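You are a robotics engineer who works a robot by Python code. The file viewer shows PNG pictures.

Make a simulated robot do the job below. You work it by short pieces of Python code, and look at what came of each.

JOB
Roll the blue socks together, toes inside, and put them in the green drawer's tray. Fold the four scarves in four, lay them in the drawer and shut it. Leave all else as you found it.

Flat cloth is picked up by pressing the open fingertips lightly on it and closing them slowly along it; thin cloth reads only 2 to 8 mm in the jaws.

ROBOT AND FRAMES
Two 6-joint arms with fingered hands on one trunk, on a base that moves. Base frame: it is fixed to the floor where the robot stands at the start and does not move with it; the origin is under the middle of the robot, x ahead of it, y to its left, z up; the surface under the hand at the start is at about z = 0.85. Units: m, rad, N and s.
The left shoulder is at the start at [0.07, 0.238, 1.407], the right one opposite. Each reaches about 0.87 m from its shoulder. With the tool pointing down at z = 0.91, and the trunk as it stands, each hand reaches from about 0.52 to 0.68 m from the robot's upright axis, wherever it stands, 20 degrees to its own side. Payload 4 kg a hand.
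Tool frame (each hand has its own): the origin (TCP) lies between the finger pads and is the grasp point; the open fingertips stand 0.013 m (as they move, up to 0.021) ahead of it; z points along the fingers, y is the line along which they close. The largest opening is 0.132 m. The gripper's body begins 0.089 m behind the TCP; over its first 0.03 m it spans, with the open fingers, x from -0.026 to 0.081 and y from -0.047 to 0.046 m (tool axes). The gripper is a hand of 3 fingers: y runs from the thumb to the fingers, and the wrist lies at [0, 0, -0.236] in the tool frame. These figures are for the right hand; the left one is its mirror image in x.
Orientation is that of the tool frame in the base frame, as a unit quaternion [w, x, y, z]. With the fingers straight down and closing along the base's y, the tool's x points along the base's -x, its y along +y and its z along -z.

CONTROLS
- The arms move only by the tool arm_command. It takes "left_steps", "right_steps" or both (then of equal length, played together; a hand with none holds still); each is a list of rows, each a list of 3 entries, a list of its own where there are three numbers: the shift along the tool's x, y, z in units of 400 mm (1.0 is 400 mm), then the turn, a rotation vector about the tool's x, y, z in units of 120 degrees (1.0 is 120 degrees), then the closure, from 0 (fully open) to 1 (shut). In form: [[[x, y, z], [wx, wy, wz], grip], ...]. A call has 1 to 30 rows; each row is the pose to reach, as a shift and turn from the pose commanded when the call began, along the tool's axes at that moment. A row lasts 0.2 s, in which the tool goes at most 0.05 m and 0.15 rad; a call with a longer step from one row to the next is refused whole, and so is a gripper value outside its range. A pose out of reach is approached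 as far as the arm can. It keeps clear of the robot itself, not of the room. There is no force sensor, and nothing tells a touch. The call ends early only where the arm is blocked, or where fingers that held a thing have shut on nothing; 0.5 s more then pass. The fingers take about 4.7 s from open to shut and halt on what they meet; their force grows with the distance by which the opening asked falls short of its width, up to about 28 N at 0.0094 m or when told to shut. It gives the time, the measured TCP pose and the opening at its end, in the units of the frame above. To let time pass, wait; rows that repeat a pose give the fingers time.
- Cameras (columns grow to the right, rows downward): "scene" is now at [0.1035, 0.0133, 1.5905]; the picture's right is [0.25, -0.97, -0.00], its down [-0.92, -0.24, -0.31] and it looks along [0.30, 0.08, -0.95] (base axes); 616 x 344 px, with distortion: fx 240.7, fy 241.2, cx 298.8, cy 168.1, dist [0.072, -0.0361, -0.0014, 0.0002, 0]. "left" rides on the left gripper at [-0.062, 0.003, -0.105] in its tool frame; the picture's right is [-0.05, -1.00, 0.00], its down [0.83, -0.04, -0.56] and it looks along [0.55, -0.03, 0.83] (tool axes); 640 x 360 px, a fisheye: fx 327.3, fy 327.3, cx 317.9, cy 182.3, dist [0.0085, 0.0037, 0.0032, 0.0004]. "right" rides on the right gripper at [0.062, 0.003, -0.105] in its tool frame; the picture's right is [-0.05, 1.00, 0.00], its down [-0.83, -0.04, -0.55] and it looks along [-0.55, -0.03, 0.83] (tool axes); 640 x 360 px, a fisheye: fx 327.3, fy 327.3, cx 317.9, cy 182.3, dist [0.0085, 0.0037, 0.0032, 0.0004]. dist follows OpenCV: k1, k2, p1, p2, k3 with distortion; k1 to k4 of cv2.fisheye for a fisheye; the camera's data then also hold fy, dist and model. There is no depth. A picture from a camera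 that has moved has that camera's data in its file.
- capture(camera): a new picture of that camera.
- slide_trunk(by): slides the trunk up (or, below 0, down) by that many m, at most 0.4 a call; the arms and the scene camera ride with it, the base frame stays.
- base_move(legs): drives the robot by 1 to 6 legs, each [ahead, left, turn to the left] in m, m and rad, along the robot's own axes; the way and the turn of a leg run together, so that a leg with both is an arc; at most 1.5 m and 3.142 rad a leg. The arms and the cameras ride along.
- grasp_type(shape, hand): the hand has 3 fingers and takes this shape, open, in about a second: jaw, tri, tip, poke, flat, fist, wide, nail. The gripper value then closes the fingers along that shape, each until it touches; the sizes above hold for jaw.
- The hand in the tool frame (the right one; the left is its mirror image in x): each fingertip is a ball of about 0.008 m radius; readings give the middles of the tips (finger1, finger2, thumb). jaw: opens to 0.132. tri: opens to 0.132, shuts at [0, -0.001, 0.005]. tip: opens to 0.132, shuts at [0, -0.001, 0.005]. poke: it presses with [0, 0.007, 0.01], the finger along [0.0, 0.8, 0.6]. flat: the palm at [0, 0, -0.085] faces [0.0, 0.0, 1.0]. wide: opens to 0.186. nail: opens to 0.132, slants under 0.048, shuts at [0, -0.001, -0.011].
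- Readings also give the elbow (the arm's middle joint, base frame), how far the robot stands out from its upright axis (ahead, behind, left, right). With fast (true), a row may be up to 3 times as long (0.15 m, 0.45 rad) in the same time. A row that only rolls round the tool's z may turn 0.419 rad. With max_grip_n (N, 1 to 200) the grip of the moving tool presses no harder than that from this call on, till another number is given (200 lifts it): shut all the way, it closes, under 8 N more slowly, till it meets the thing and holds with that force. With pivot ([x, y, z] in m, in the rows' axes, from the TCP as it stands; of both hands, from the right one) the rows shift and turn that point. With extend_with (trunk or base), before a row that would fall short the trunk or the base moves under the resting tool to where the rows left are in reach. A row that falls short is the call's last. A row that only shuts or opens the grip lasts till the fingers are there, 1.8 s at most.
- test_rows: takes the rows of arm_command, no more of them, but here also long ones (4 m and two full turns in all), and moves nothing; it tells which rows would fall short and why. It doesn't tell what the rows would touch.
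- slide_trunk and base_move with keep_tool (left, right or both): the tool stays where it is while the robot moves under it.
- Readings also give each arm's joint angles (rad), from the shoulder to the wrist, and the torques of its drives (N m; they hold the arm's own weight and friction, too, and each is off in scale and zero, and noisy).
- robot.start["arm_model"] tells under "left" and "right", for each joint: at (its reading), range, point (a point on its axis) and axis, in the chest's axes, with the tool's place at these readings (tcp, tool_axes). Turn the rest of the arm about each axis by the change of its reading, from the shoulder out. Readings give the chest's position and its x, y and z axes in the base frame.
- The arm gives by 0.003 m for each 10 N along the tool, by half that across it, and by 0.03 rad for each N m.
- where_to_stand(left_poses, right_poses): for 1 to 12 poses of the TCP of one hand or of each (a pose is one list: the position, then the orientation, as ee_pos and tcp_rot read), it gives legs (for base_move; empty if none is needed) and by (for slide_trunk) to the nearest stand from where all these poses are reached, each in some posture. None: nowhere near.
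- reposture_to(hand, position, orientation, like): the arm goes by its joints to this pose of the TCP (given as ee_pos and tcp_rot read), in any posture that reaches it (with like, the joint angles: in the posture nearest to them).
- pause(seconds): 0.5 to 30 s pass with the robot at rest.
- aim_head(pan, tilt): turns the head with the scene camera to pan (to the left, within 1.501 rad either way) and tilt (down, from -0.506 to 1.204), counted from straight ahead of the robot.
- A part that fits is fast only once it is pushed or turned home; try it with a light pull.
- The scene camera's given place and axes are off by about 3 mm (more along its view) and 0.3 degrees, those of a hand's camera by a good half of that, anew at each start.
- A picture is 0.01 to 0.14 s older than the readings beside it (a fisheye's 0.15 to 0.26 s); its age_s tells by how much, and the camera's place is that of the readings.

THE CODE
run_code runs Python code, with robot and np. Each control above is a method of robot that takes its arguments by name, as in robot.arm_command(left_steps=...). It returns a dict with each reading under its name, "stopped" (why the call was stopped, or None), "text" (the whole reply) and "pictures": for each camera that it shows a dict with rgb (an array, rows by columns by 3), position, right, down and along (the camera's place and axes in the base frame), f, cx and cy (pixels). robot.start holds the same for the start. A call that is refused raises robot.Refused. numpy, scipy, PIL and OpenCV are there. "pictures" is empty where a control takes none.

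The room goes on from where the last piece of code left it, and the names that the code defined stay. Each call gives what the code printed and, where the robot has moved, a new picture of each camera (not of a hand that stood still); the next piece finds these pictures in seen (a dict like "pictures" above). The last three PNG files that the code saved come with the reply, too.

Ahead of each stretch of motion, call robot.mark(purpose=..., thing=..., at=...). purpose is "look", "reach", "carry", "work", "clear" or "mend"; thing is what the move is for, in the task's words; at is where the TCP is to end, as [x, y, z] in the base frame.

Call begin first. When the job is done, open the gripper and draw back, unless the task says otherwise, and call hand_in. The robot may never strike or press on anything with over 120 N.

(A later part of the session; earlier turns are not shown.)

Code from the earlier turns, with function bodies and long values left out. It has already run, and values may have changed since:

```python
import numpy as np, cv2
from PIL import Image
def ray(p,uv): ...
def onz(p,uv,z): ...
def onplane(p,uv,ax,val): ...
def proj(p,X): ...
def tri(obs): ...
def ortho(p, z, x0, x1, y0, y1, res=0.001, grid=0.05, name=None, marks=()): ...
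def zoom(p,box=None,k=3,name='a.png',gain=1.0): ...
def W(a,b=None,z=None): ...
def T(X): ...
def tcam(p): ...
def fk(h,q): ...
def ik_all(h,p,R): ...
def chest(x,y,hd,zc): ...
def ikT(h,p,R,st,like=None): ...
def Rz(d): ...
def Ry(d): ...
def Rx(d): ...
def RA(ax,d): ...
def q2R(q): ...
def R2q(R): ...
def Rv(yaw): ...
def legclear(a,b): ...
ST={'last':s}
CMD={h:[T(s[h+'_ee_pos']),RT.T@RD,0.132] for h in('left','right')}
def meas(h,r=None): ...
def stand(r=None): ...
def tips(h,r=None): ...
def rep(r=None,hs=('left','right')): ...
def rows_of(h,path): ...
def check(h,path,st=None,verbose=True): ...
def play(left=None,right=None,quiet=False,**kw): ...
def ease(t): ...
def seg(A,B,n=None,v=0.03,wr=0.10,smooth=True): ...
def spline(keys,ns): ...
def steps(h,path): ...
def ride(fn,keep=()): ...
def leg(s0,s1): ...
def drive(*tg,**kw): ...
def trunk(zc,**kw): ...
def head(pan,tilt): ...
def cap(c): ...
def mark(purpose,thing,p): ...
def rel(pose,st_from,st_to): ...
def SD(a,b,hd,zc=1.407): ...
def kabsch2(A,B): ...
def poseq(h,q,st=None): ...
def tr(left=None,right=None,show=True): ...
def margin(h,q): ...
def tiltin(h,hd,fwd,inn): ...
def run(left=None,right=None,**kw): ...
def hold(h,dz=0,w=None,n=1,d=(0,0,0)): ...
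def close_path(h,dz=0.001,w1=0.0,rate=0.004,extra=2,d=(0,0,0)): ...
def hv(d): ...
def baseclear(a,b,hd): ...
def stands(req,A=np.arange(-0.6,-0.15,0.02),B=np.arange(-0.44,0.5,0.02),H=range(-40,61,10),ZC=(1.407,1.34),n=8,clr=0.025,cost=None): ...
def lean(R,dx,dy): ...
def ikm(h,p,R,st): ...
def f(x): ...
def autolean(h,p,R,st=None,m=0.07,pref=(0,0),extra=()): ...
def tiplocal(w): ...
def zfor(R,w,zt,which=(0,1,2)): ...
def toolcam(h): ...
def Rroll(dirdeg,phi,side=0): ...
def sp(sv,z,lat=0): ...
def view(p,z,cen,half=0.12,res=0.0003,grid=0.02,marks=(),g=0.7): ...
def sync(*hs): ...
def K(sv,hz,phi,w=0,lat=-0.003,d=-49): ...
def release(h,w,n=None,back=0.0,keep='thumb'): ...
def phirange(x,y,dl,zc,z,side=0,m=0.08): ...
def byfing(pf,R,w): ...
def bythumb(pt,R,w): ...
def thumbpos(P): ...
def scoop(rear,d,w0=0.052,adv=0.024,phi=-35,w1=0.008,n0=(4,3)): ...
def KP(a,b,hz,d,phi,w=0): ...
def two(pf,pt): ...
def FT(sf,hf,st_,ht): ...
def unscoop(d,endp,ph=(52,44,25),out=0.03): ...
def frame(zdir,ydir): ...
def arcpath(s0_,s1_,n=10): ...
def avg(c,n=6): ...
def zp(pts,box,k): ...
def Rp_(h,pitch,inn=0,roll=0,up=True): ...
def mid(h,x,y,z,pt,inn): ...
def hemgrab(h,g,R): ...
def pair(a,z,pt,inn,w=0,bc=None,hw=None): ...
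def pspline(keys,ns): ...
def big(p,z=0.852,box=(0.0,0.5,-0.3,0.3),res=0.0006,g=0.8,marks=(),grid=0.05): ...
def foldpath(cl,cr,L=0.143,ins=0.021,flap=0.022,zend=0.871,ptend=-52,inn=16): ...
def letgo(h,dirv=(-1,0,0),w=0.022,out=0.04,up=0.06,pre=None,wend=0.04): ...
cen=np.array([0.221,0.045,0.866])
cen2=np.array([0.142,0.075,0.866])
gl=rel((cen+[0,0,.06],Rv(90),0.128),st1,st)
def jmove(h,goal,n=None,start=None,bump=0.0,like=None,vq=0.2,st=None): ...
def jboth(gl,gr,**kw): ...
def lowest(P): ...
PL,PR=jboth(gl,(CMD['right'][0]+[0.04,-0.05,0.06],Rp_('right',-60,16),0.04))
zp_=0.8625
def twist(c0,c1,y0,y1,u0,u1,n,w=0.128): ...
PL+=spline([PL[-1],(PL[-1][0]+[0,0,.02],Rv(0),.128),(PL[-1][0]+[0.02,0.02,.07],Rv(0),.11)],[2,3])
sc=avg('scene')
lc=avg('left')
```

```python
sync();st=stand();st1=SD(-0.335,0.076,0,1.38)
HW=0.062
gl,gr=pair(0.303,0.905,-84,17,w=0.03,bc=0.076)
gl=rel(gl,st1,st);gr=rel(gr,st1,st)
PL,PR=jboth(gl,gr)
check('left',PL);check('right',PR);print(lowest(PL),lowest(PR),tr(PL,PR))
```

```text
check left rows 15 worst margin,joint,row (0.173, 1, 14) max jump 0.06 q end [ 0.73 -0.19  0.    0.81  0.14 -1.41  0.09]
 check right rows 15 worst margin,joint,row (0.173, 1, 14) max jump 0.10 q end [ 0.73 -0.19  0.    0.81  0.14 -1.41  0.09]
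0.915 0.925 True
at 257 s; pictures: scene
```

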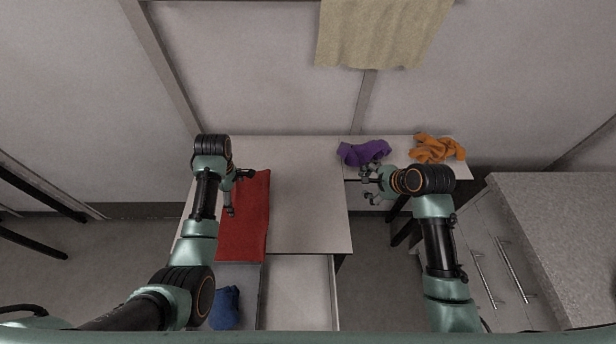

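```python
mark('reach','the red scarf (far end)',(0.303,0.138,0.905))
play(PL,PR,quiet=True)
drive((-0.335,0.076,0))
trunk(1.38)
sc=avg('scene');lc=avg('left');rc=avg('right')
Image.fromarray(np.hstack([big(c_,box=(0.2,0.4,-0.05,0.2),res=0.0004,grid=0.025) for c_ in(lc,rc)])).save('a.png')
Image.fromarray(big(sc,box=(-0.08,0.4,-0.1,0.3))).save('b.png')
```

```text
t 263.0 stopped None stand -0.334 0.077 0.0 z1.420
  left p [0.3025 0.1386 0.945 ] err mm [ 0.4 -0.  -0.2] rot err [-0.2 -0.2 -0.2] w 0.03 tipz [0.9464 0.9388 0.939 ] 
     q [0.712, -0.194, 0.0, 0.848, 0.14, -1.426, 0.087] tq [12.13, -2.59, 0.46, 7.21, 0.45, 0.19, -0.03]
  right p [0.3023 0.0148 0.9454] err mm [ 0.1  0.2 -0.3] rot err [-0.2 -0.   0.1] w 0.0286 tipz [0.9468 0.9399 0.9381] 
     q [0.714, -0.195, 0.0, 0.846, 0.134, -1.428, 0.089] tq [16.51, -2.99, 0.31, 6.22, 0.22, 0.15, 0.01]
t 264.1 stopped None stand -0.335 0.075 0.0 z1.380
  left p [0.3021 0.1373 0.9054] err mm [ 0.4 -0.  -0.2] rot err [-0.2 -0.2 -0.2] w 0.03 tipz [0.9069 0.8993 0.8993] 
     q [0.71, -0.194, 0.0, 0.852, 0.14, -1.428, 0.087] tq [12.41, -2.51, 0.59, 7.42, 0.45, 0.27, -0.03]
  right p [0.3015 0.0133 0.9053] err mm [ 0.1  0.2 -0.3] rot err [-0.2 -0.   0.1] w 0.0286 tipz [0.9067 0.8998 0.898 ] 
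     q [0.712, -0.195, 0.0, 0.85, 0.133, -1.431, 0.091] tq [16.03, -3.11, 0.4, 6.18, 0.36, 0.25, -0.08]
at 264 s; pictures: scene, right, left, a.png, b.png
```

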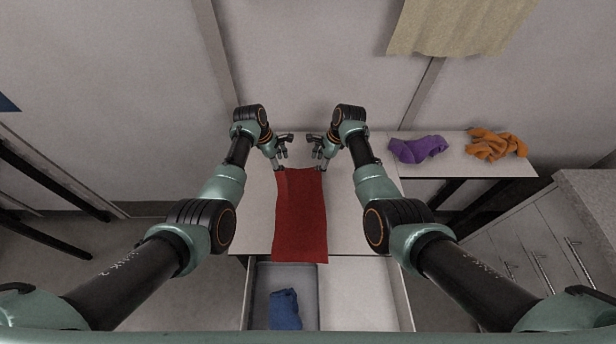

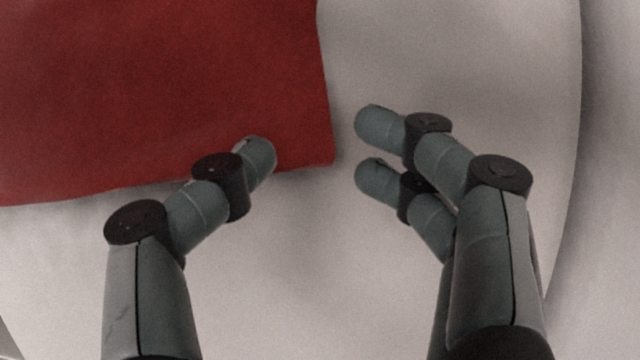

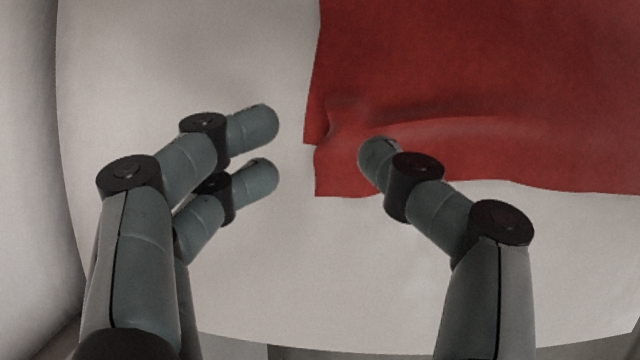

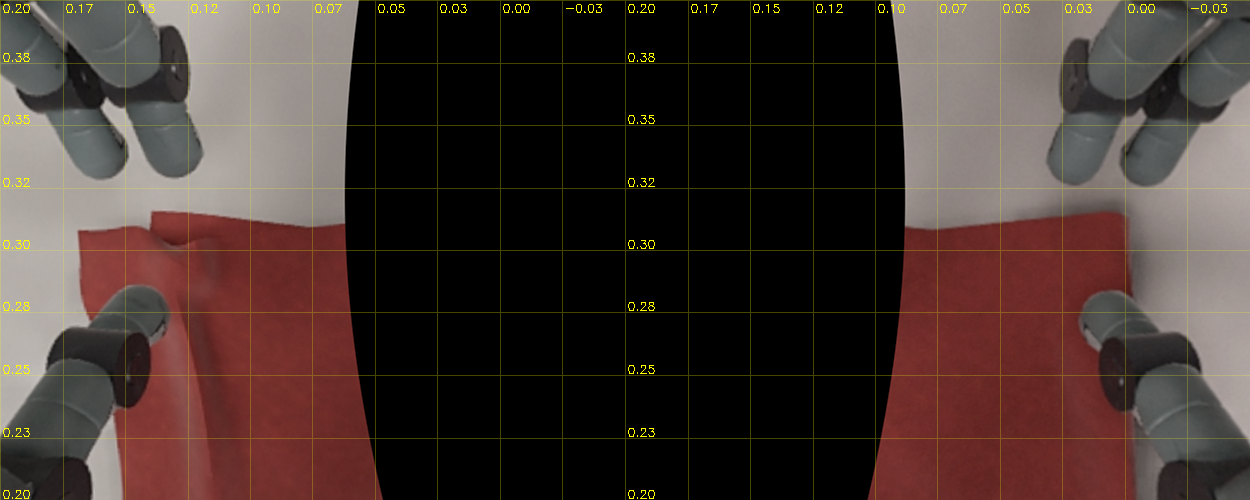

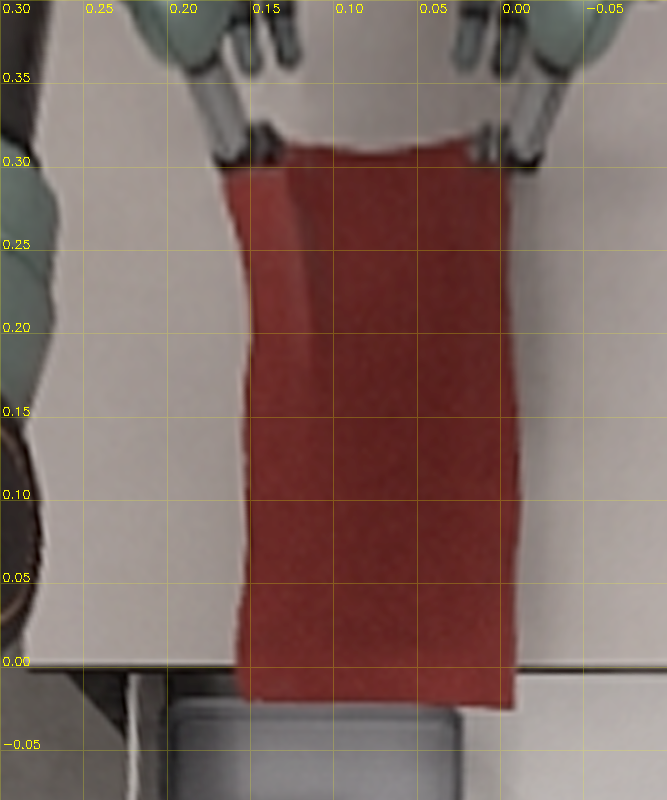

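```python
def level(h,ab,w,inn,zt=0.857,yaw=0,lim=14):
    "pose with thumb and the lower finger both at height zt, middle of the tips at ab"
    best=None
    for dp in np.arange(0,lim+.01,0.25):
        R=Rz(yaw)@Rp_(h,-90+dp,inn);tz=(tiplocal(w)@R.T)[:,2];e=abs(min(tz[:2])-tz[2])
        if best is None or e<best[0]: best=(e,R,tz)
    _,R,tz=best;p=np.array([ab[0],ab[1],0.])-0.0045*R[:,2];p[2]=zt-tz.min()
    return (p,R,w)
def edgepinch(h,ab,inn,w0=0.03,yaw=0,zt=0.857,shift=(0,0)):
    k=level(h,ab,w0,inn,zt,yaw)
    A=spline([CMD[h],(k[0]+[0,0,.01],k[1],w0),k],[3,2])
    n=int(np.ceil(w0/0.003));C=[level(h,np.array(ab)+np.array(shift)*i/n,w0*(1-i/n),inn,zt-0.001*(i/n)**2,yaw) for i in range(1,n+1)]
    return A,C+[C[-1]]*2
sync()
AL,CL=edgepinch('left',(0.303,0.127),21);AR,CR=edgepinch('right',(0.304,0.017),21)
check('left',AL+CL);check('right',AR+CR)
run(AL,AR)
play(CL,CR)
lc=avg('left');rc=avg('right')
a=np.hstack([c_['rgb'][20:260,170:470] for c_ in(lc,rc)]);Image.fromarray((255*(a/255.)**0.7).astype(np.uint8)).resize((1500,600),Image.BICUBIC).save('a.png')
```

```text
check left rows 17 worst margin,joint,row (0.134, 1, 16) max jump 0.06 q end [ 0.61 -0.18  0.    0.85  0.21 -1.2  -0.01]
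 check right rows 17 worst margin,joint,row (0.156, 1, 13) max jump 0.06 q end [ 0.61 -0.17  0.    0.85  0.22 -1.21 -0.02]
t 265.6 stopped None stand -0.338 0.075 0.0 z1.380
  left p [0.3024 0.1275 0.8675] err mm [-0.1 -1.1  4.2] rot err [-0.   0.2  0.2] w 0.0304 tipz [0.8699 0.8607 0.8611] 
     q [0.775, -0.169, 0.0, 0.599, 0.244, -1.239, 0.03] tq [9.61, -0.04, 0.51, 4.37, -0.56, 0.58, -0.07]
  right p [0.3036 0.015  0.8672] err mm [ 0.1 -0.4  3.9] rot err [-0.   0.2 -0.2] w 0.029 tipz [0.8695 0.861  0.8616] 
     q [0.777, -0.157, 0.0, 0.597, 0.255, -1.243, 0.021] tq [13.56, -1.1, 0.27, 4.13, -0.1, 0.58, -0.11]
t 268.6 stopped None stand -0.336 0.075 0.0 z1.380
  left p [0.3035 0.1271 0.8655] err mm [ 1.5 -1.5  2.7] rot err [ 0.1 -0.2 -0.2] w 0.0013 tipz [0.8686 0.8605 0.8655] 
     q [0.609, -0.185, 0.0, 0.864, 0.206, -1.211, -0.012] tq [8.23, -0.77, 0.61, 4.78, -0.36, -0.31, 0.02]
  right p [0.304  0.0152 0.865 ] err mm [ 1.  -0.2  2.2] rot err [-0.1 -0.2  0.2] w 0.0022 tipz [0.8676 0.8596 0.865 ] 
     q [0.607, -0.173, 0.0, 0.869, 0.216, -1.216, -0.017] tq [12.06, -2.08, 0.17, 4.9, 0.05, -0.21, 0.0]
at 270 s; pictures: scene, right, left, a.png
```

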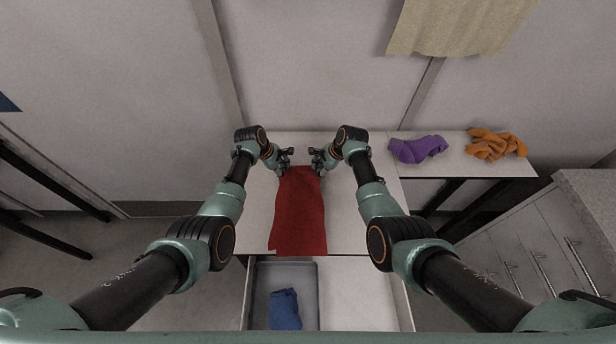

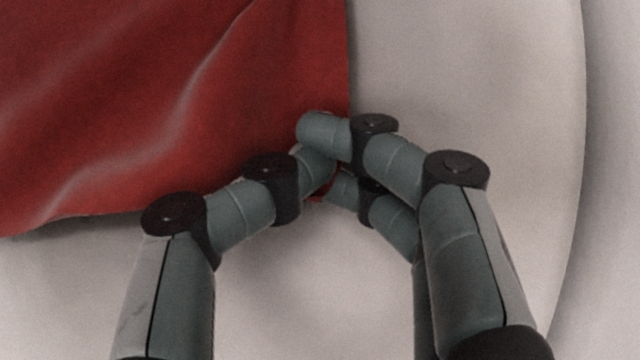

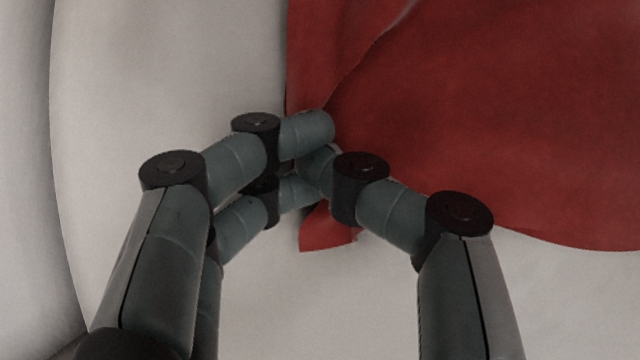

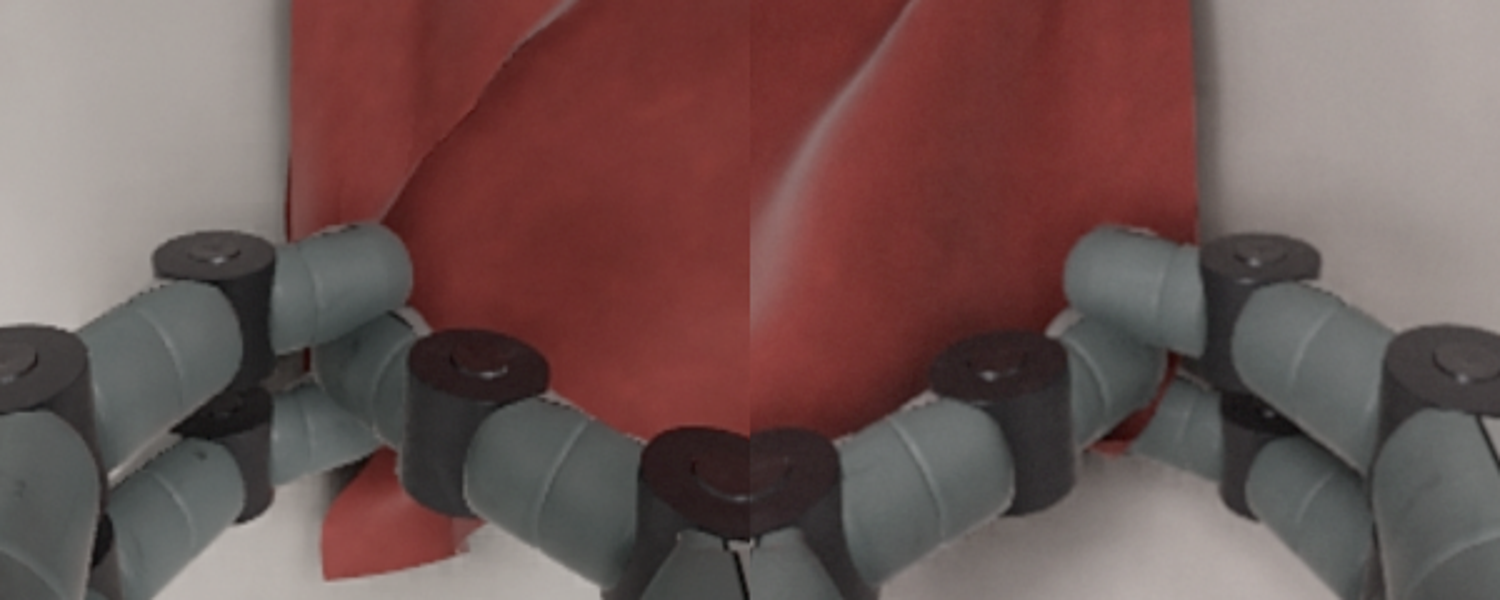

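```python
print(ST['last']['left_fingertips'],ST['last']['right_fingertips'])
PL=hold('left',dz=0.035,d=(-0.008,0,0),n=4);PR=hold('right',dz=0.035,d=(-0.008,0,0),n=4)
mark('work','the red scarf (second fold)',(0.0,0.13,0.875))
run(PL,PR)
def hands(name='a.png',box=(170,20,470,260),k=2.5,g=0.7):
    global lc,rc
    lc=avg('left');rc=avg('right')
    a=np.hstack([c_['rgb'][box[1]:box[3],box[0]:box[2]] for c_ in(lc,rc)]);im=Image.fromarray((255*(a/255.)**g).astype(np.uint8));im.resize((int(im.width*k),int(im.height*k)),Image.BICUBIC).save(name)
hands()
```

```text
[[-0.012, 0.0018, 0.0016], [0.012, 0.0026, 0.0017], [-0.0003, -0.0003, 0.0]] [[0.012, 0.0008, 0.0019], [-0.0121, 0.0052, 0.0027], [0.0002, -0.0014, -0.0003]]
!! time_s: 270.9
left_ee_pos: [0.6426, 0.1585, 0.8974]
left_tcp_rot: [0.212, 0.687, 0.694, -0.037]
left_width: 0.0
left_shape: jaw
left_fingertips: [[-0.0121, 0.0029, 0.0034], [0.012, 0.0007, 0.0029], [-0.0003, -0.0003, 0.0]]
left_joint angles: [0.552, -0.202, 0.0, 1.059, 0.176, -1.354, 0.019]
left_joint torques: [11.14, -2.97, 0.5, 7.05, 0.43, 0.38, -0.02]
left_elbow: [0.266, 0.256, 1.128]
right_ee_pos: [0.6508, 0.0457, 0.8974]
right_tcp_rot: [-0.049, 0.652, 0.727, 0.21]
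right_width: 0.0
right_shape: jaw
right_fingertips: [[0.0121, 0.0039, 0.0028], [-0.012, 0.0045, 0.0036], [0.0009, -0.0022, 0.0
t 270.9 stopped stopped in row 4 (left hand): the held thing left the tool; the commanded pose is now the measured one stand -0.335 0.075 0.0 z1.380
  left p [0.2939 0.1278 0.8974] err mm [-0.  -0.8 -0.4] rot err [ 0.2  0.1 -0.3] w 0.0 tipz [0.8992 0.8908 0.8974] 
     q [0.552, -0.202, 0.0, 1.059, 0.176, -1.354, 0.019] tq [11.14, -2.97, 0.5, 7.05, 0.43, 0.38, -0.02]
  right p [0.2952 0.0147 0.8974] err mm [ 0.3 -0.7 -0.4] rot err [-0.2  0.   0.1] w 0.0 tipz [0.9    0.8911 0.8965] 
     q [0.552, -0.187, 0.0, 1.063, 0.19, -1.358, 0.014] tq [15.0, -3.32, 0.09, 6.28, 0.44, 0.34, -0.01]
Traceback (most recent call last):
  File "code93", line 5, in <module>
    run(PL,PR)
    ~~~^^^^^^^
  File "code17", line 11, in run
    return play(left,right,**kw)
  File "code10", line 48, in play
    raise RuntimeError('fell short at chunk starting row %d'%i)
RuntimeError: fell short at chunk starting row 0
at 271 s; pictures: scene, right, left
```

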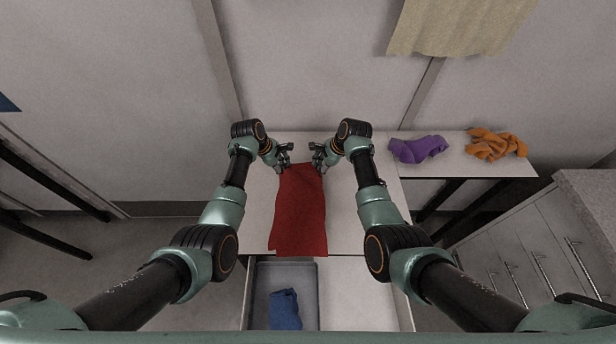

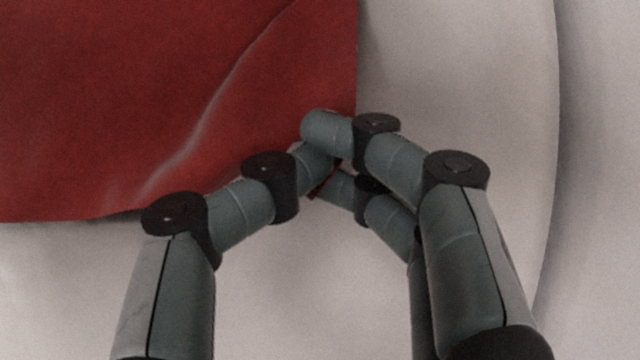

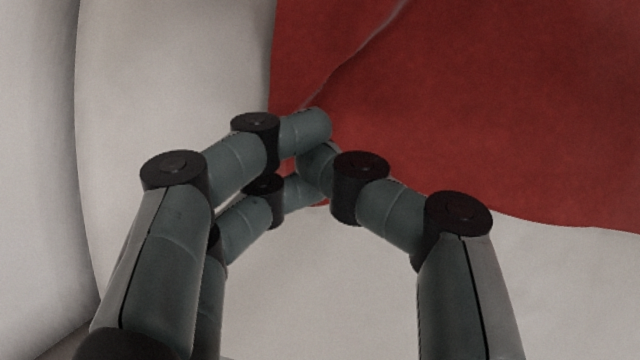

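```python
def hands(name='a.png',box=(170,20,470,260),k=2.5,g=0.7):
    global lc,rc
    lc=avg('left');rc=avg('right')
    a=np.hstack([c_['rgb'][box[1]:box[3],box[0]:box[2]] for c_ in(lc,rc)]);im=Image.fromarray((255*(a/255.)**g).astype(np.uint8));im.resize((int(im.width*k),int(im.height*k)),Image.BICUBIC).save(name)
hands(box=(220,60,420,240),k=4)
sc=avg('scene');Image.fromarray(np.hstack([big(sc,box=(-0.08,0.4,-0.1,0.3)),big(lc,box=(-0.08,0.4,-0.1,0.3))])).save('b.png')
```

```text
at 271 s; pictures: a.png, b.png
```

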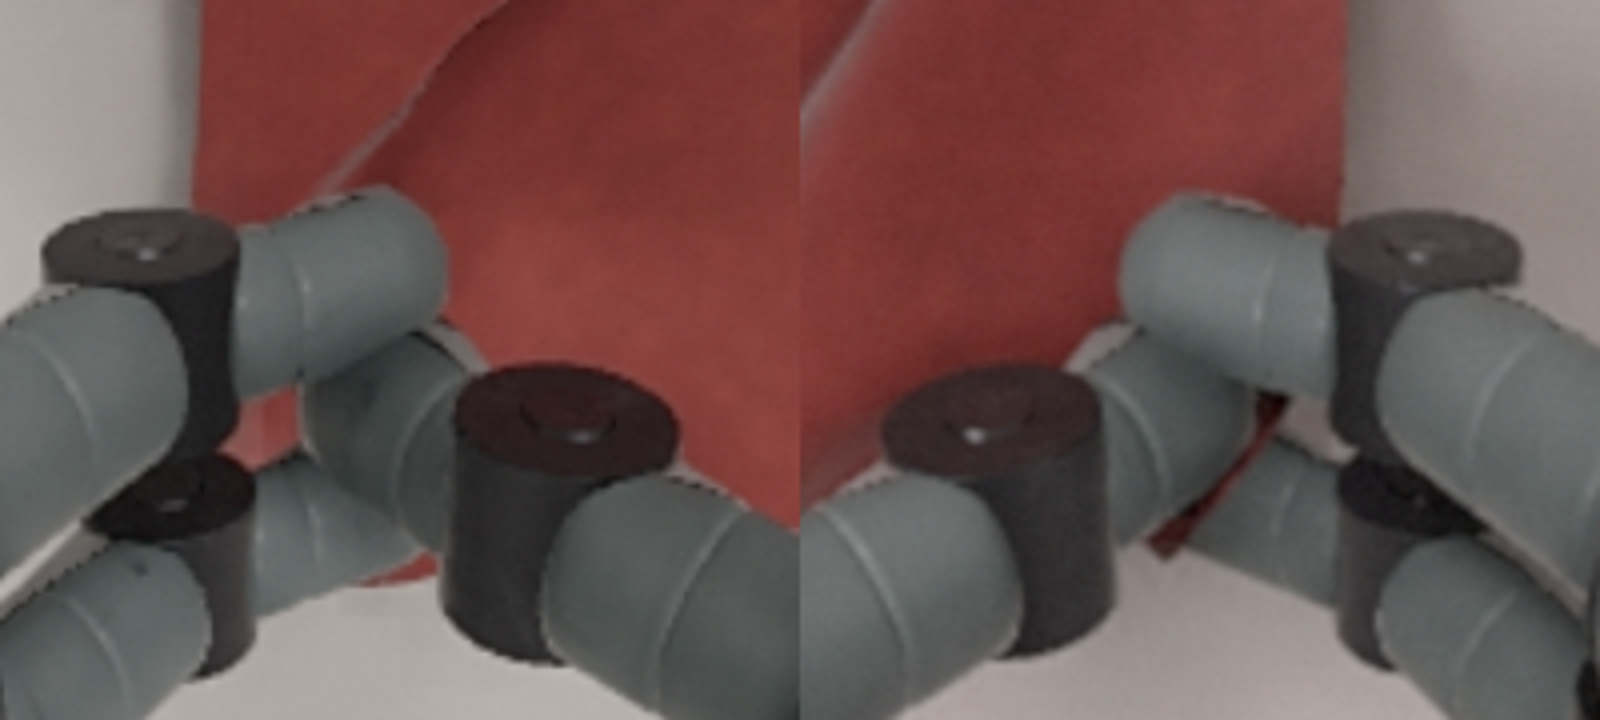

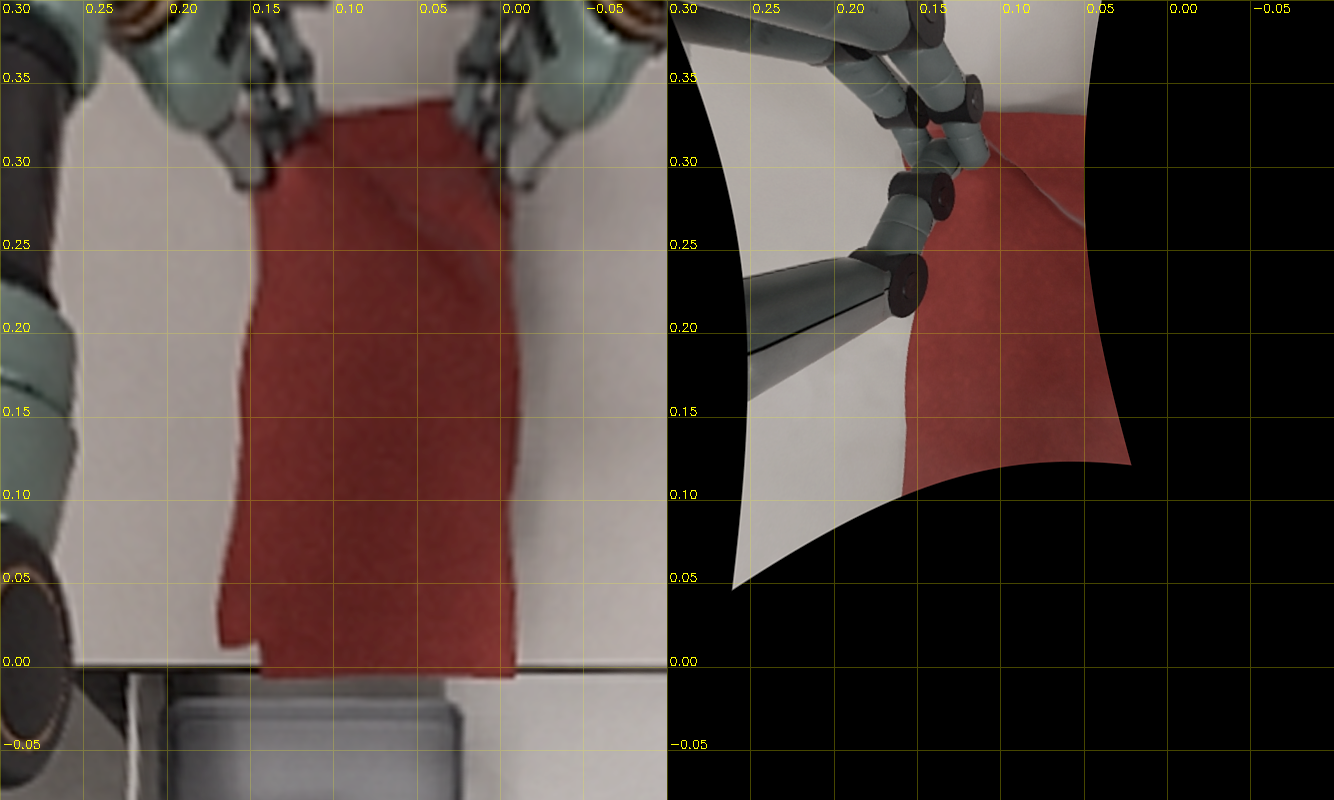

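```python
mark('mend','the red scarf (missed pinch)',(0.07,0.135,0.90))
sync();R=CMD['right'][1];p=CMD['right'][0]
pd=np.array([0.312,0.0145,0.869])
PR=seg(CMD['right'],(pd,R,0),n=3)+[(pd+[0.003*i,0,0],R,0.006*i) for i in range(1,5)]
PR+=spline([PR[-1],(pd+[0.022,0,0.012],R,0.028),(pd+[0.01,-0.002,0.05],R,0.028)],[2,3])
PL=seg(CMD['left'],(np.array([0.315,0.135,0.919]),CMD['left'][1],0.028),n=12)
check('left',PL);check('right',PR)
run(PL,PR)
sc=avg('scene');lc=avg('left');rc=avg('right')
Image.fromarray(np.hstack([big(c_,box=(0.2,0.4,-0.05,0.2),res=0.0004,grid=0.025) for c_ in(lc,rc)])).save('a.png')
```

```text
check left rows 12 worst margin,joint,row (0.071, 1, 0) max jump 0.01 q end [ 0.64 -0.18  0.    0.98  0.2  -1.37  0.02]
 check right rows 12 worst margin,joint,row (0.119, 1, 0) max jump 0.12 q end [ 0.67 -0.17  0.    0.93  0.21 -1.35  0.02]
t 274.0 stopped None stand -0.335 0.075 0.0 z1.380
  left p [0.3147 0.1355 0.9196] err mm [-0.3  0.5  0.6] rot err [0. 0. 0.] w 0.0274 tipz [0.9243 0.9157 0.9102] 
     q [0.63, -0.182, 0.0, 1.005, 0.199, -1.377, 0.026] tq [11.97, -2.26, 0.63, 7.32, 0.38, 0.4, -0.03]
  right p [0.322  0.0126 0.9188] err mm [-0.   0.1 -0.2] rot err [ 0.  0. -0.] w 0.0286 tipz [0.9231 0.9153 0.9093] 
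     q [0.66, -0.173, 0.0, 0.955, 0.211, -1.353, 0.023] tq [16.21, -2.4, 0.32, 6.41, 0.45, 0.38, -0.05]
at 274 s; pictures: scene, right, left, a.png
```

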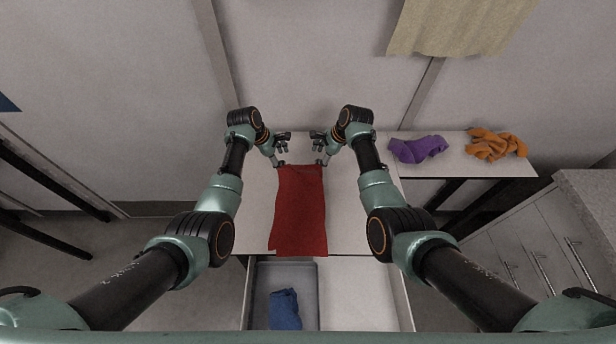

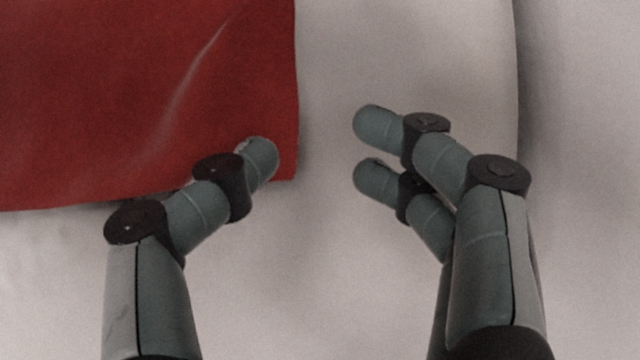

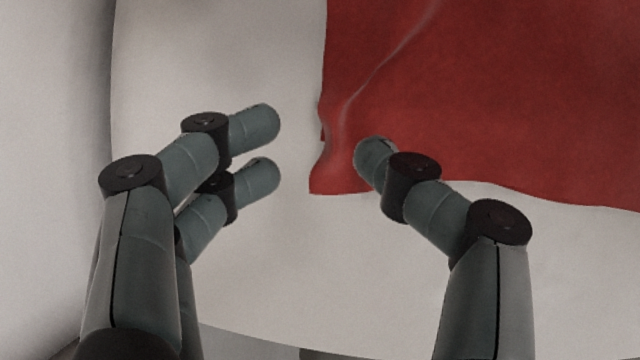

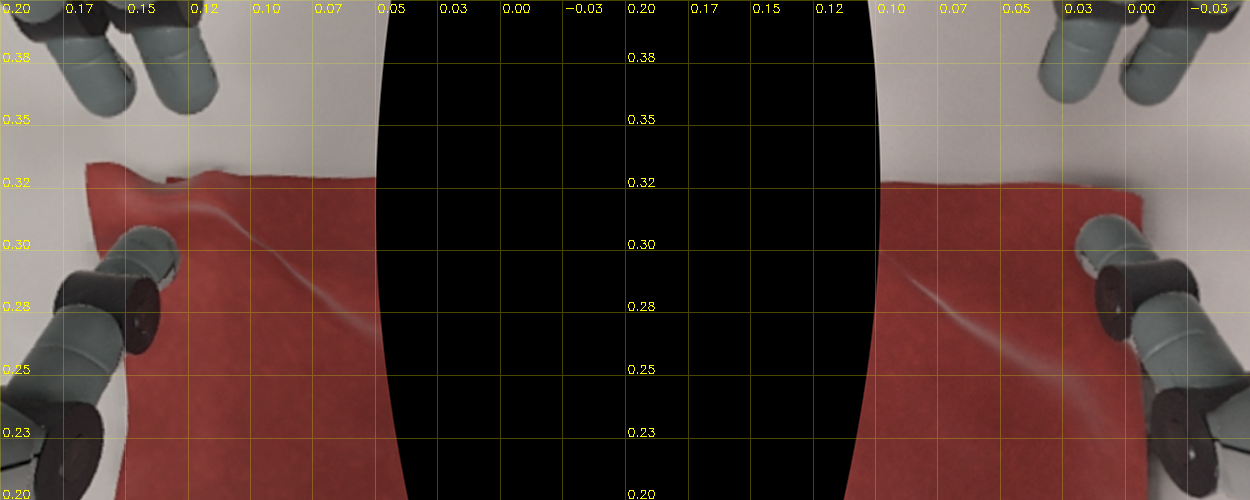

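```python
drive((-0.595,0.078,0))
sc=avg('scene');lc=avg('left');rc=avg('right')
Image.fromarray(np.hstack([big(c_,box=(-0.06,0.16,-0.05,0.2),res=0.0004,grid=0.025) for c_ in(lc,rc)])).save('a.png')
zoom(lc,(250,60,640,300),k=3.5,gain=1.4,name='b.png')
```

```text
t 276.5 stopped None stand -0.593 0.077 0.1 z1.380
  left p [0.057  0.1383 0.919 ] err mm [-0.3  0.5  0.6] rot err [-0. -0. -0.] w 0.0276 tipz [0.9237 0.9151 0.9096] 
     q [0.634, -0.182, 0.0, 1.0, 0.199, -1.374, 0.026] tq [11.96, -2.22, 0.42, 7.25, 0.5, 0.34, -0.05]
  right p [0.0639 0.0154 0.9188] err mm [-0.   0.1 -0.2] rot err [ 0.  0. -0.] w 0.0286 tipz [0.9232 0.9152 0.9093] 
     q [0.66, -0.173, 0.0, 0.955, 0.211, -1.354, 0.023] tq [16.17, -2.46, 0.06, 6.35, 0.45, 0.3, -0.04]
at 276 s; pictures: scene, right, left, a.png, b.png
```

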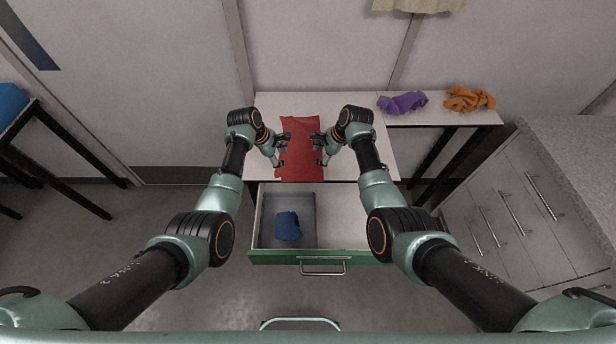

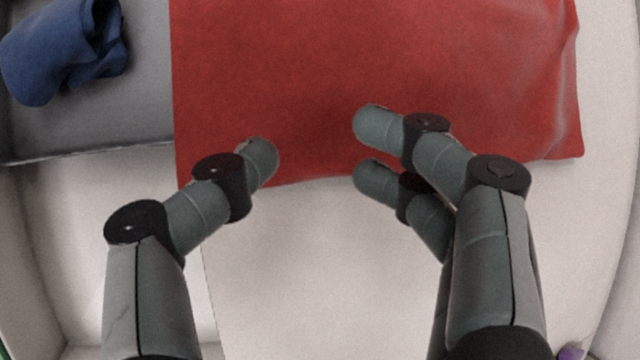

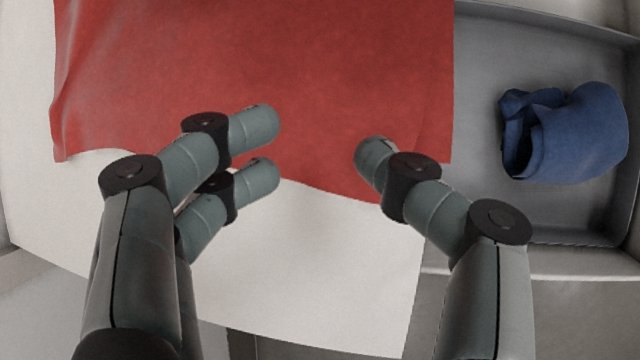

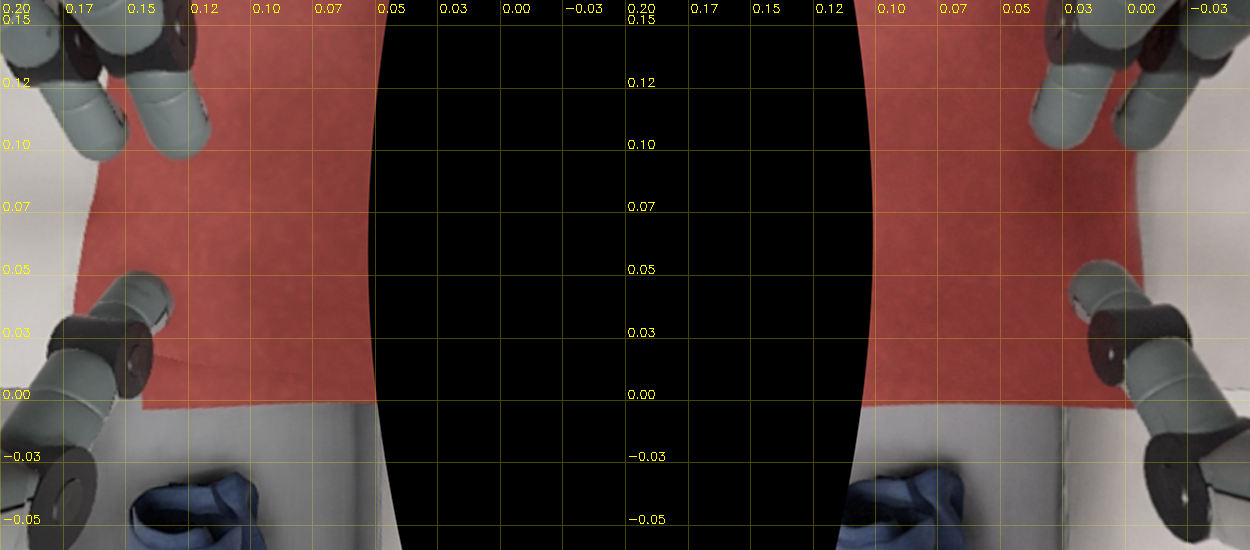

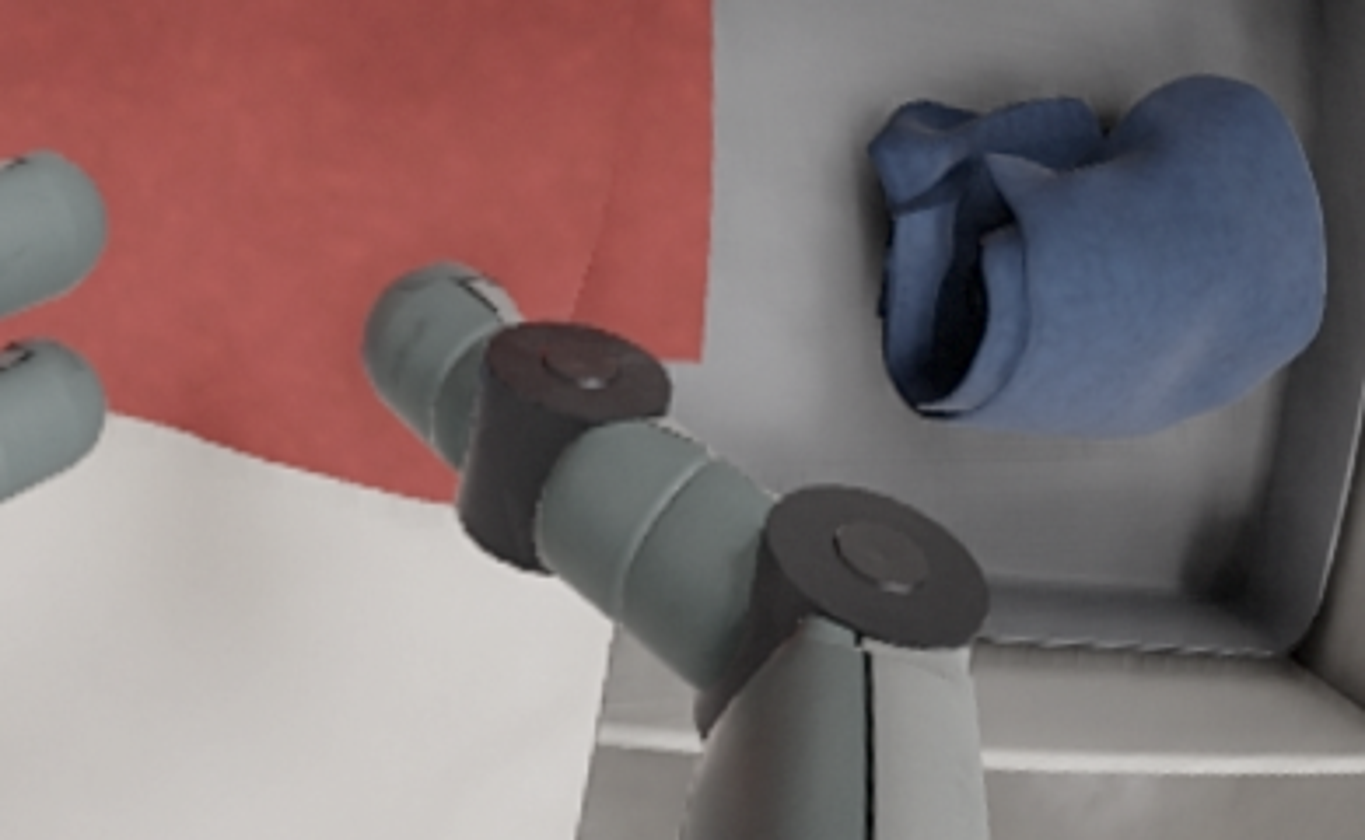

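```python
sync()
RLx=Rp_('left',-90,21);pl=np.array([0.062,0.1465,zfor(RLx,0.028,0.8575)])
kr=level('right',(0.064,0.02),0.028,21,0.8575)
PL=spline([CMD['left'],(pl+[0,0,.01],RLx,.028),(pl,RLx,.028)],[3,2]);PR=spline([CMD['right'],(kr[0]+[0,0,.01],kr[1],.028),kr],[3,2])
PL+=seg(PL[-1],(pl+[-0.034,-0.003,0],RLx,.028),n=7);PR+=[PR[-1]]*3+seg(PR[-1],(kr[0]+[-0.016,0,0],kr[1],.028),n=4)
PL+=seg(PL[-1],(PL[-1][0]+[0,-0.005,.05],Rp_('left',-80,21),.028),n=4);PR+=seg(PR[-1],(PR[-1][0]+[-0.015,0,.05],Rp_('right',-80,21),.028),n=4)
check('left',PL);check('right',PR)
run(PL,PR)
sc=avg('scene');lc=avg('left');rc=avg('right')
Image.fromarray(np.hstack([big(c_,box=(-0.06,0.16,-0.05,0.2),res=0.0004,grid=0.025) for c_ in(lc,rc)])).save('a.png')
Image.fromarray(big(sc,box=(-0.08,0.4,-0.1,0.3))).save('b.png')
```

```text
check left rows 16 worst margin,joint,row (-9.0, -1, 2) max jump 0.36 q end [ 0.58 -0.19  0.    1.08  0.19 -1.47  0.05]
 check right rows 16 worst margin,joint,row (-9.0, -1, 3) max jump 0.25 q end [ 0.6  -0.19  0.    1.04  0.2  -1.45  0.05]
TEST {'left hand would fall short': 'row 3, 4, 5, 6, 7, 8, 9 (row 3: the arm is stretched; short by 0.008 m and 0.052 rad; another posture of the arm reaches the last pose; with extend_with the robot looks for a place from which the rows are in reach)'} idx [ 0  1  2  3  4  5  6  7  8  9 10 11 12 13 14 15]
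Traceback (most recent call last):
  File "code97", line 9, in <module>
    run(PL,PR)
    ~~~^^^^^^^
  File "code17", line 10, in run
    assert tr(left,right)
           ~~^^^^^^^^^^^^
AssertionError
at 276 s; pictures: scene
```

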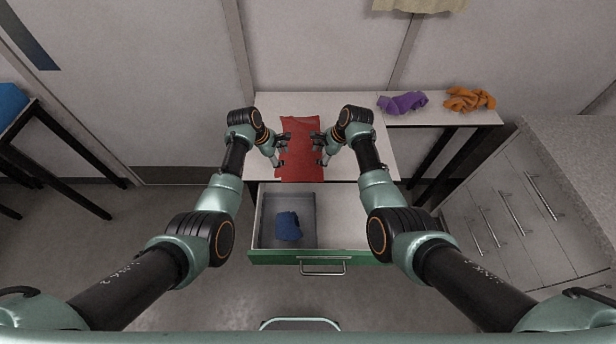

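```python
RLx=Rp_('left',-72,21);RRx=Rp_('right',-72,21)
def thumbdrag(h,R,p0,d,n=7,wait=0):
    k=bythumb(np.array([p0[0],p0[1],0.8575]),R,0.028)
    P=spline([CMD[h],(k[0]+[0,0,.01],R,.028),k],[3,2])+[k]*wait
    P+=seg(k,(k[0]+np.r_[d,0],R,.028),n=n-wait)
    return P+seg(P[-1],(P[-1][0]+[0.0,0,.055],R,.028),n=4)
PL=thumbdrag('left',RLx,(0.058,0.158),(-0.034,-0.003));PR=thumbdrag('right',RRx,(0.05,0.022),(-0.016,0),wait=3)
check('left',PL);check('right',PR)
run(PL,PR)
sc=avg('scene');lc=avg('left');rc=avg('right')
Image.fromarray(np.hstack([big(c_,box=(-0.06,0.16,-0.05,0.2),res=0.0004,grid=0.025) for c_ in(lc,rc)])).save('a.png')
Image.fromarray(big(sc,box=(-0.08,0.4,-0.1,0.3))).save('b.png')
```

```text
check left rows 16 worst margin,joint,row (0.124, 1, 15) max jump 0.08 q end [ 0.52 -0.16  0.    1.18  0.21 -1.38 -0.01]
 check right rows 16 worst margin,joint,row (0.075, 1, 15) max jump 0.07 q end [ 0.56 -0.2   0.    1.1   0.18 -1.34  0.01]
t 280.5 stopped None stand -0.593 0.077 0.1 z1.380
  left p [0.0435 0.1566 0.9235] err mm [-0.2  0.2  0.7] rot err [ 0.1 -0.1  0.1] w 0.0272 tipz [0.9298 0.9214 0.9115] 
     q [0.511, -0.162, 0.0, 1.203, 0.208, -1.391, -0.007] tq [10.76, -2.47, 0.51, 7.62, 0.4, 0.37, -0.01]
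  right p [0.0533 0.0204 0.9229] err mm [-0.4 -0.2  0.1] rot err [-0.1  0.1  0.1] w 0.0274 tipz [0.9287 0.921  0.912 ] 
     q [0.557, -0.199, 0.0, 1.119, 0.176, -1.353, 0.007] tq [15.03, -2.79, 0.29, 6.59, 0.38, 0.33, 0.0]
at 281 s; pictures: scene, right, left, a.png, b.png
```

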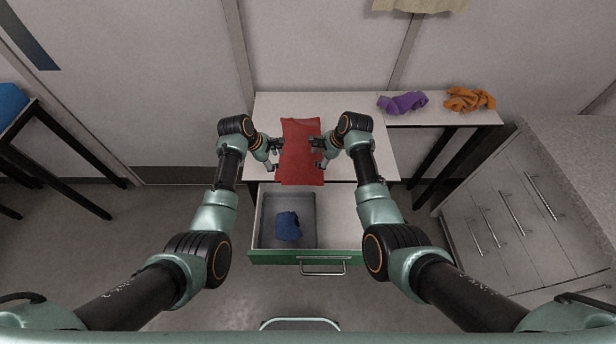

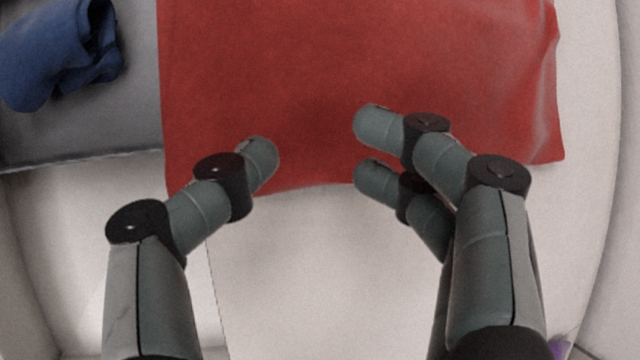

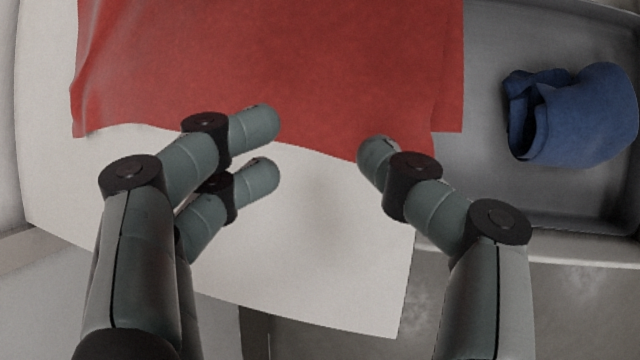

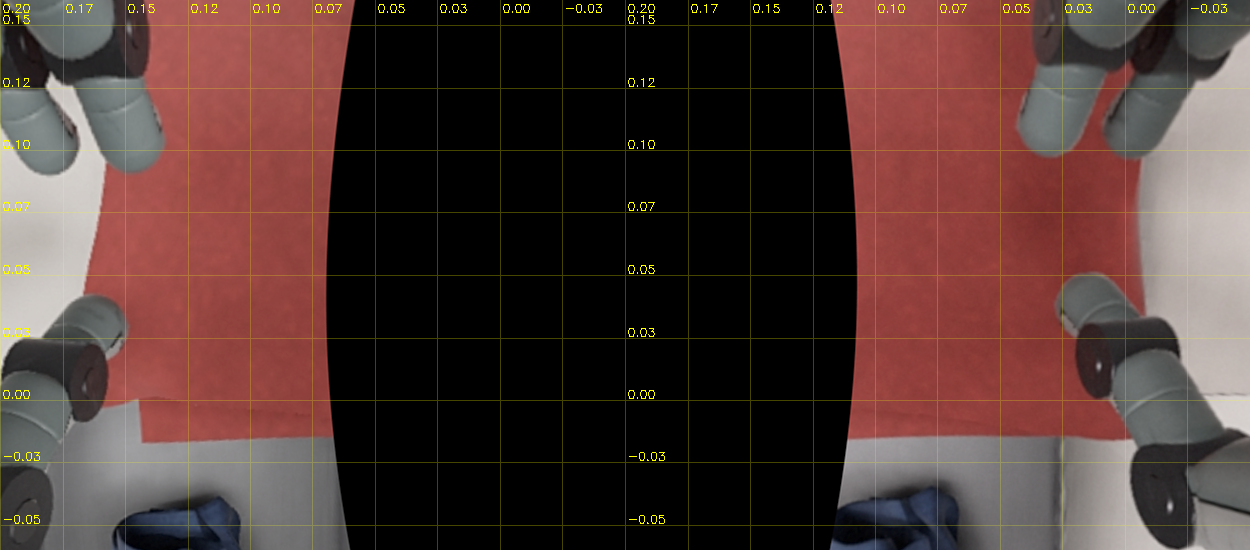

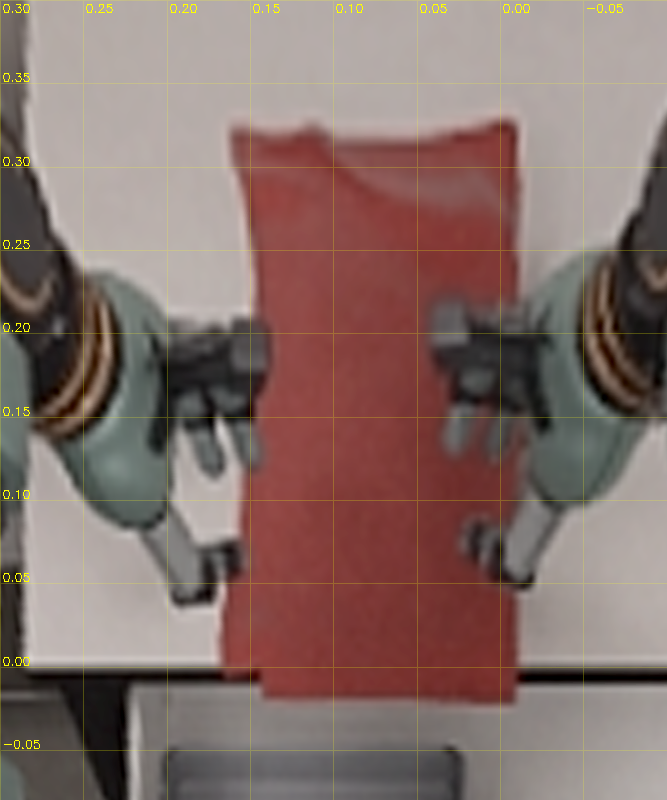

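```python
sync('left')
k=bythumb(np.array([0.036,0.158,0.8555]),RLx,0.028)
run(spline([CMD['left'],(k[0]+[0,0,.01],RLx,.028),k],[3,2]),None)
e=(meas('left')[0]-CMD['left'][0])[2]
if e<0.0015: run(hold('left',dz=-0.002,n=1),None)
PL=hold('left',d=(-0.016,-0.003,0),n=4);PL+=seg(PL[-1],(PL[-1][0]+[0,0,.055],RLx,.028),n=4)
run(PL,None)
lc=avg('left');sc=avg('scene')
Image.fromarray(np.hstack([big(lc,box=(-0.06,0.26,-0.05,0.2),res=0.0004,grid=0.025),big(sc,box=(-0.06,0.34,-0.05,0.2),res=0.0005)])).save('a.png')
```

```text
t 281.8 stopped None stand -0.596 0.077 0.1 z1.380
  left p [0.0549 0.159  0.8711] err mm [-0.9 -0.4  5.3] rot err [0.1 0.  0. ] w 0.0273 tipz [0.8774 0.8689 0.8614] 
     q [0.578, -0.136, 0.0, 0.929, 0.253, -1.192, -0.061] tq [8.44, -0.29, 0.52, 4.17, -0.49, 0.77, -0.1]
t 283.8 stopped None stand -0.593 0.077 0.1 z1.380
  left p [0.0393 0.1562 0.921 ] err mm [-0.5 -0.2  0.2] rot err [ 0.1 -0.1  0.1] w 0.0265 tipz [0.9273 0.9189 0.9091] 
     q [0.494, -0.166, 0.0, 1.22, 0.204, -1.391, -0.009] tq [10.84, -2.62, 0.45, 7.31, 0.39, 0.3, 0.01]
at 284 s; pictures: scene, left, a.png
```

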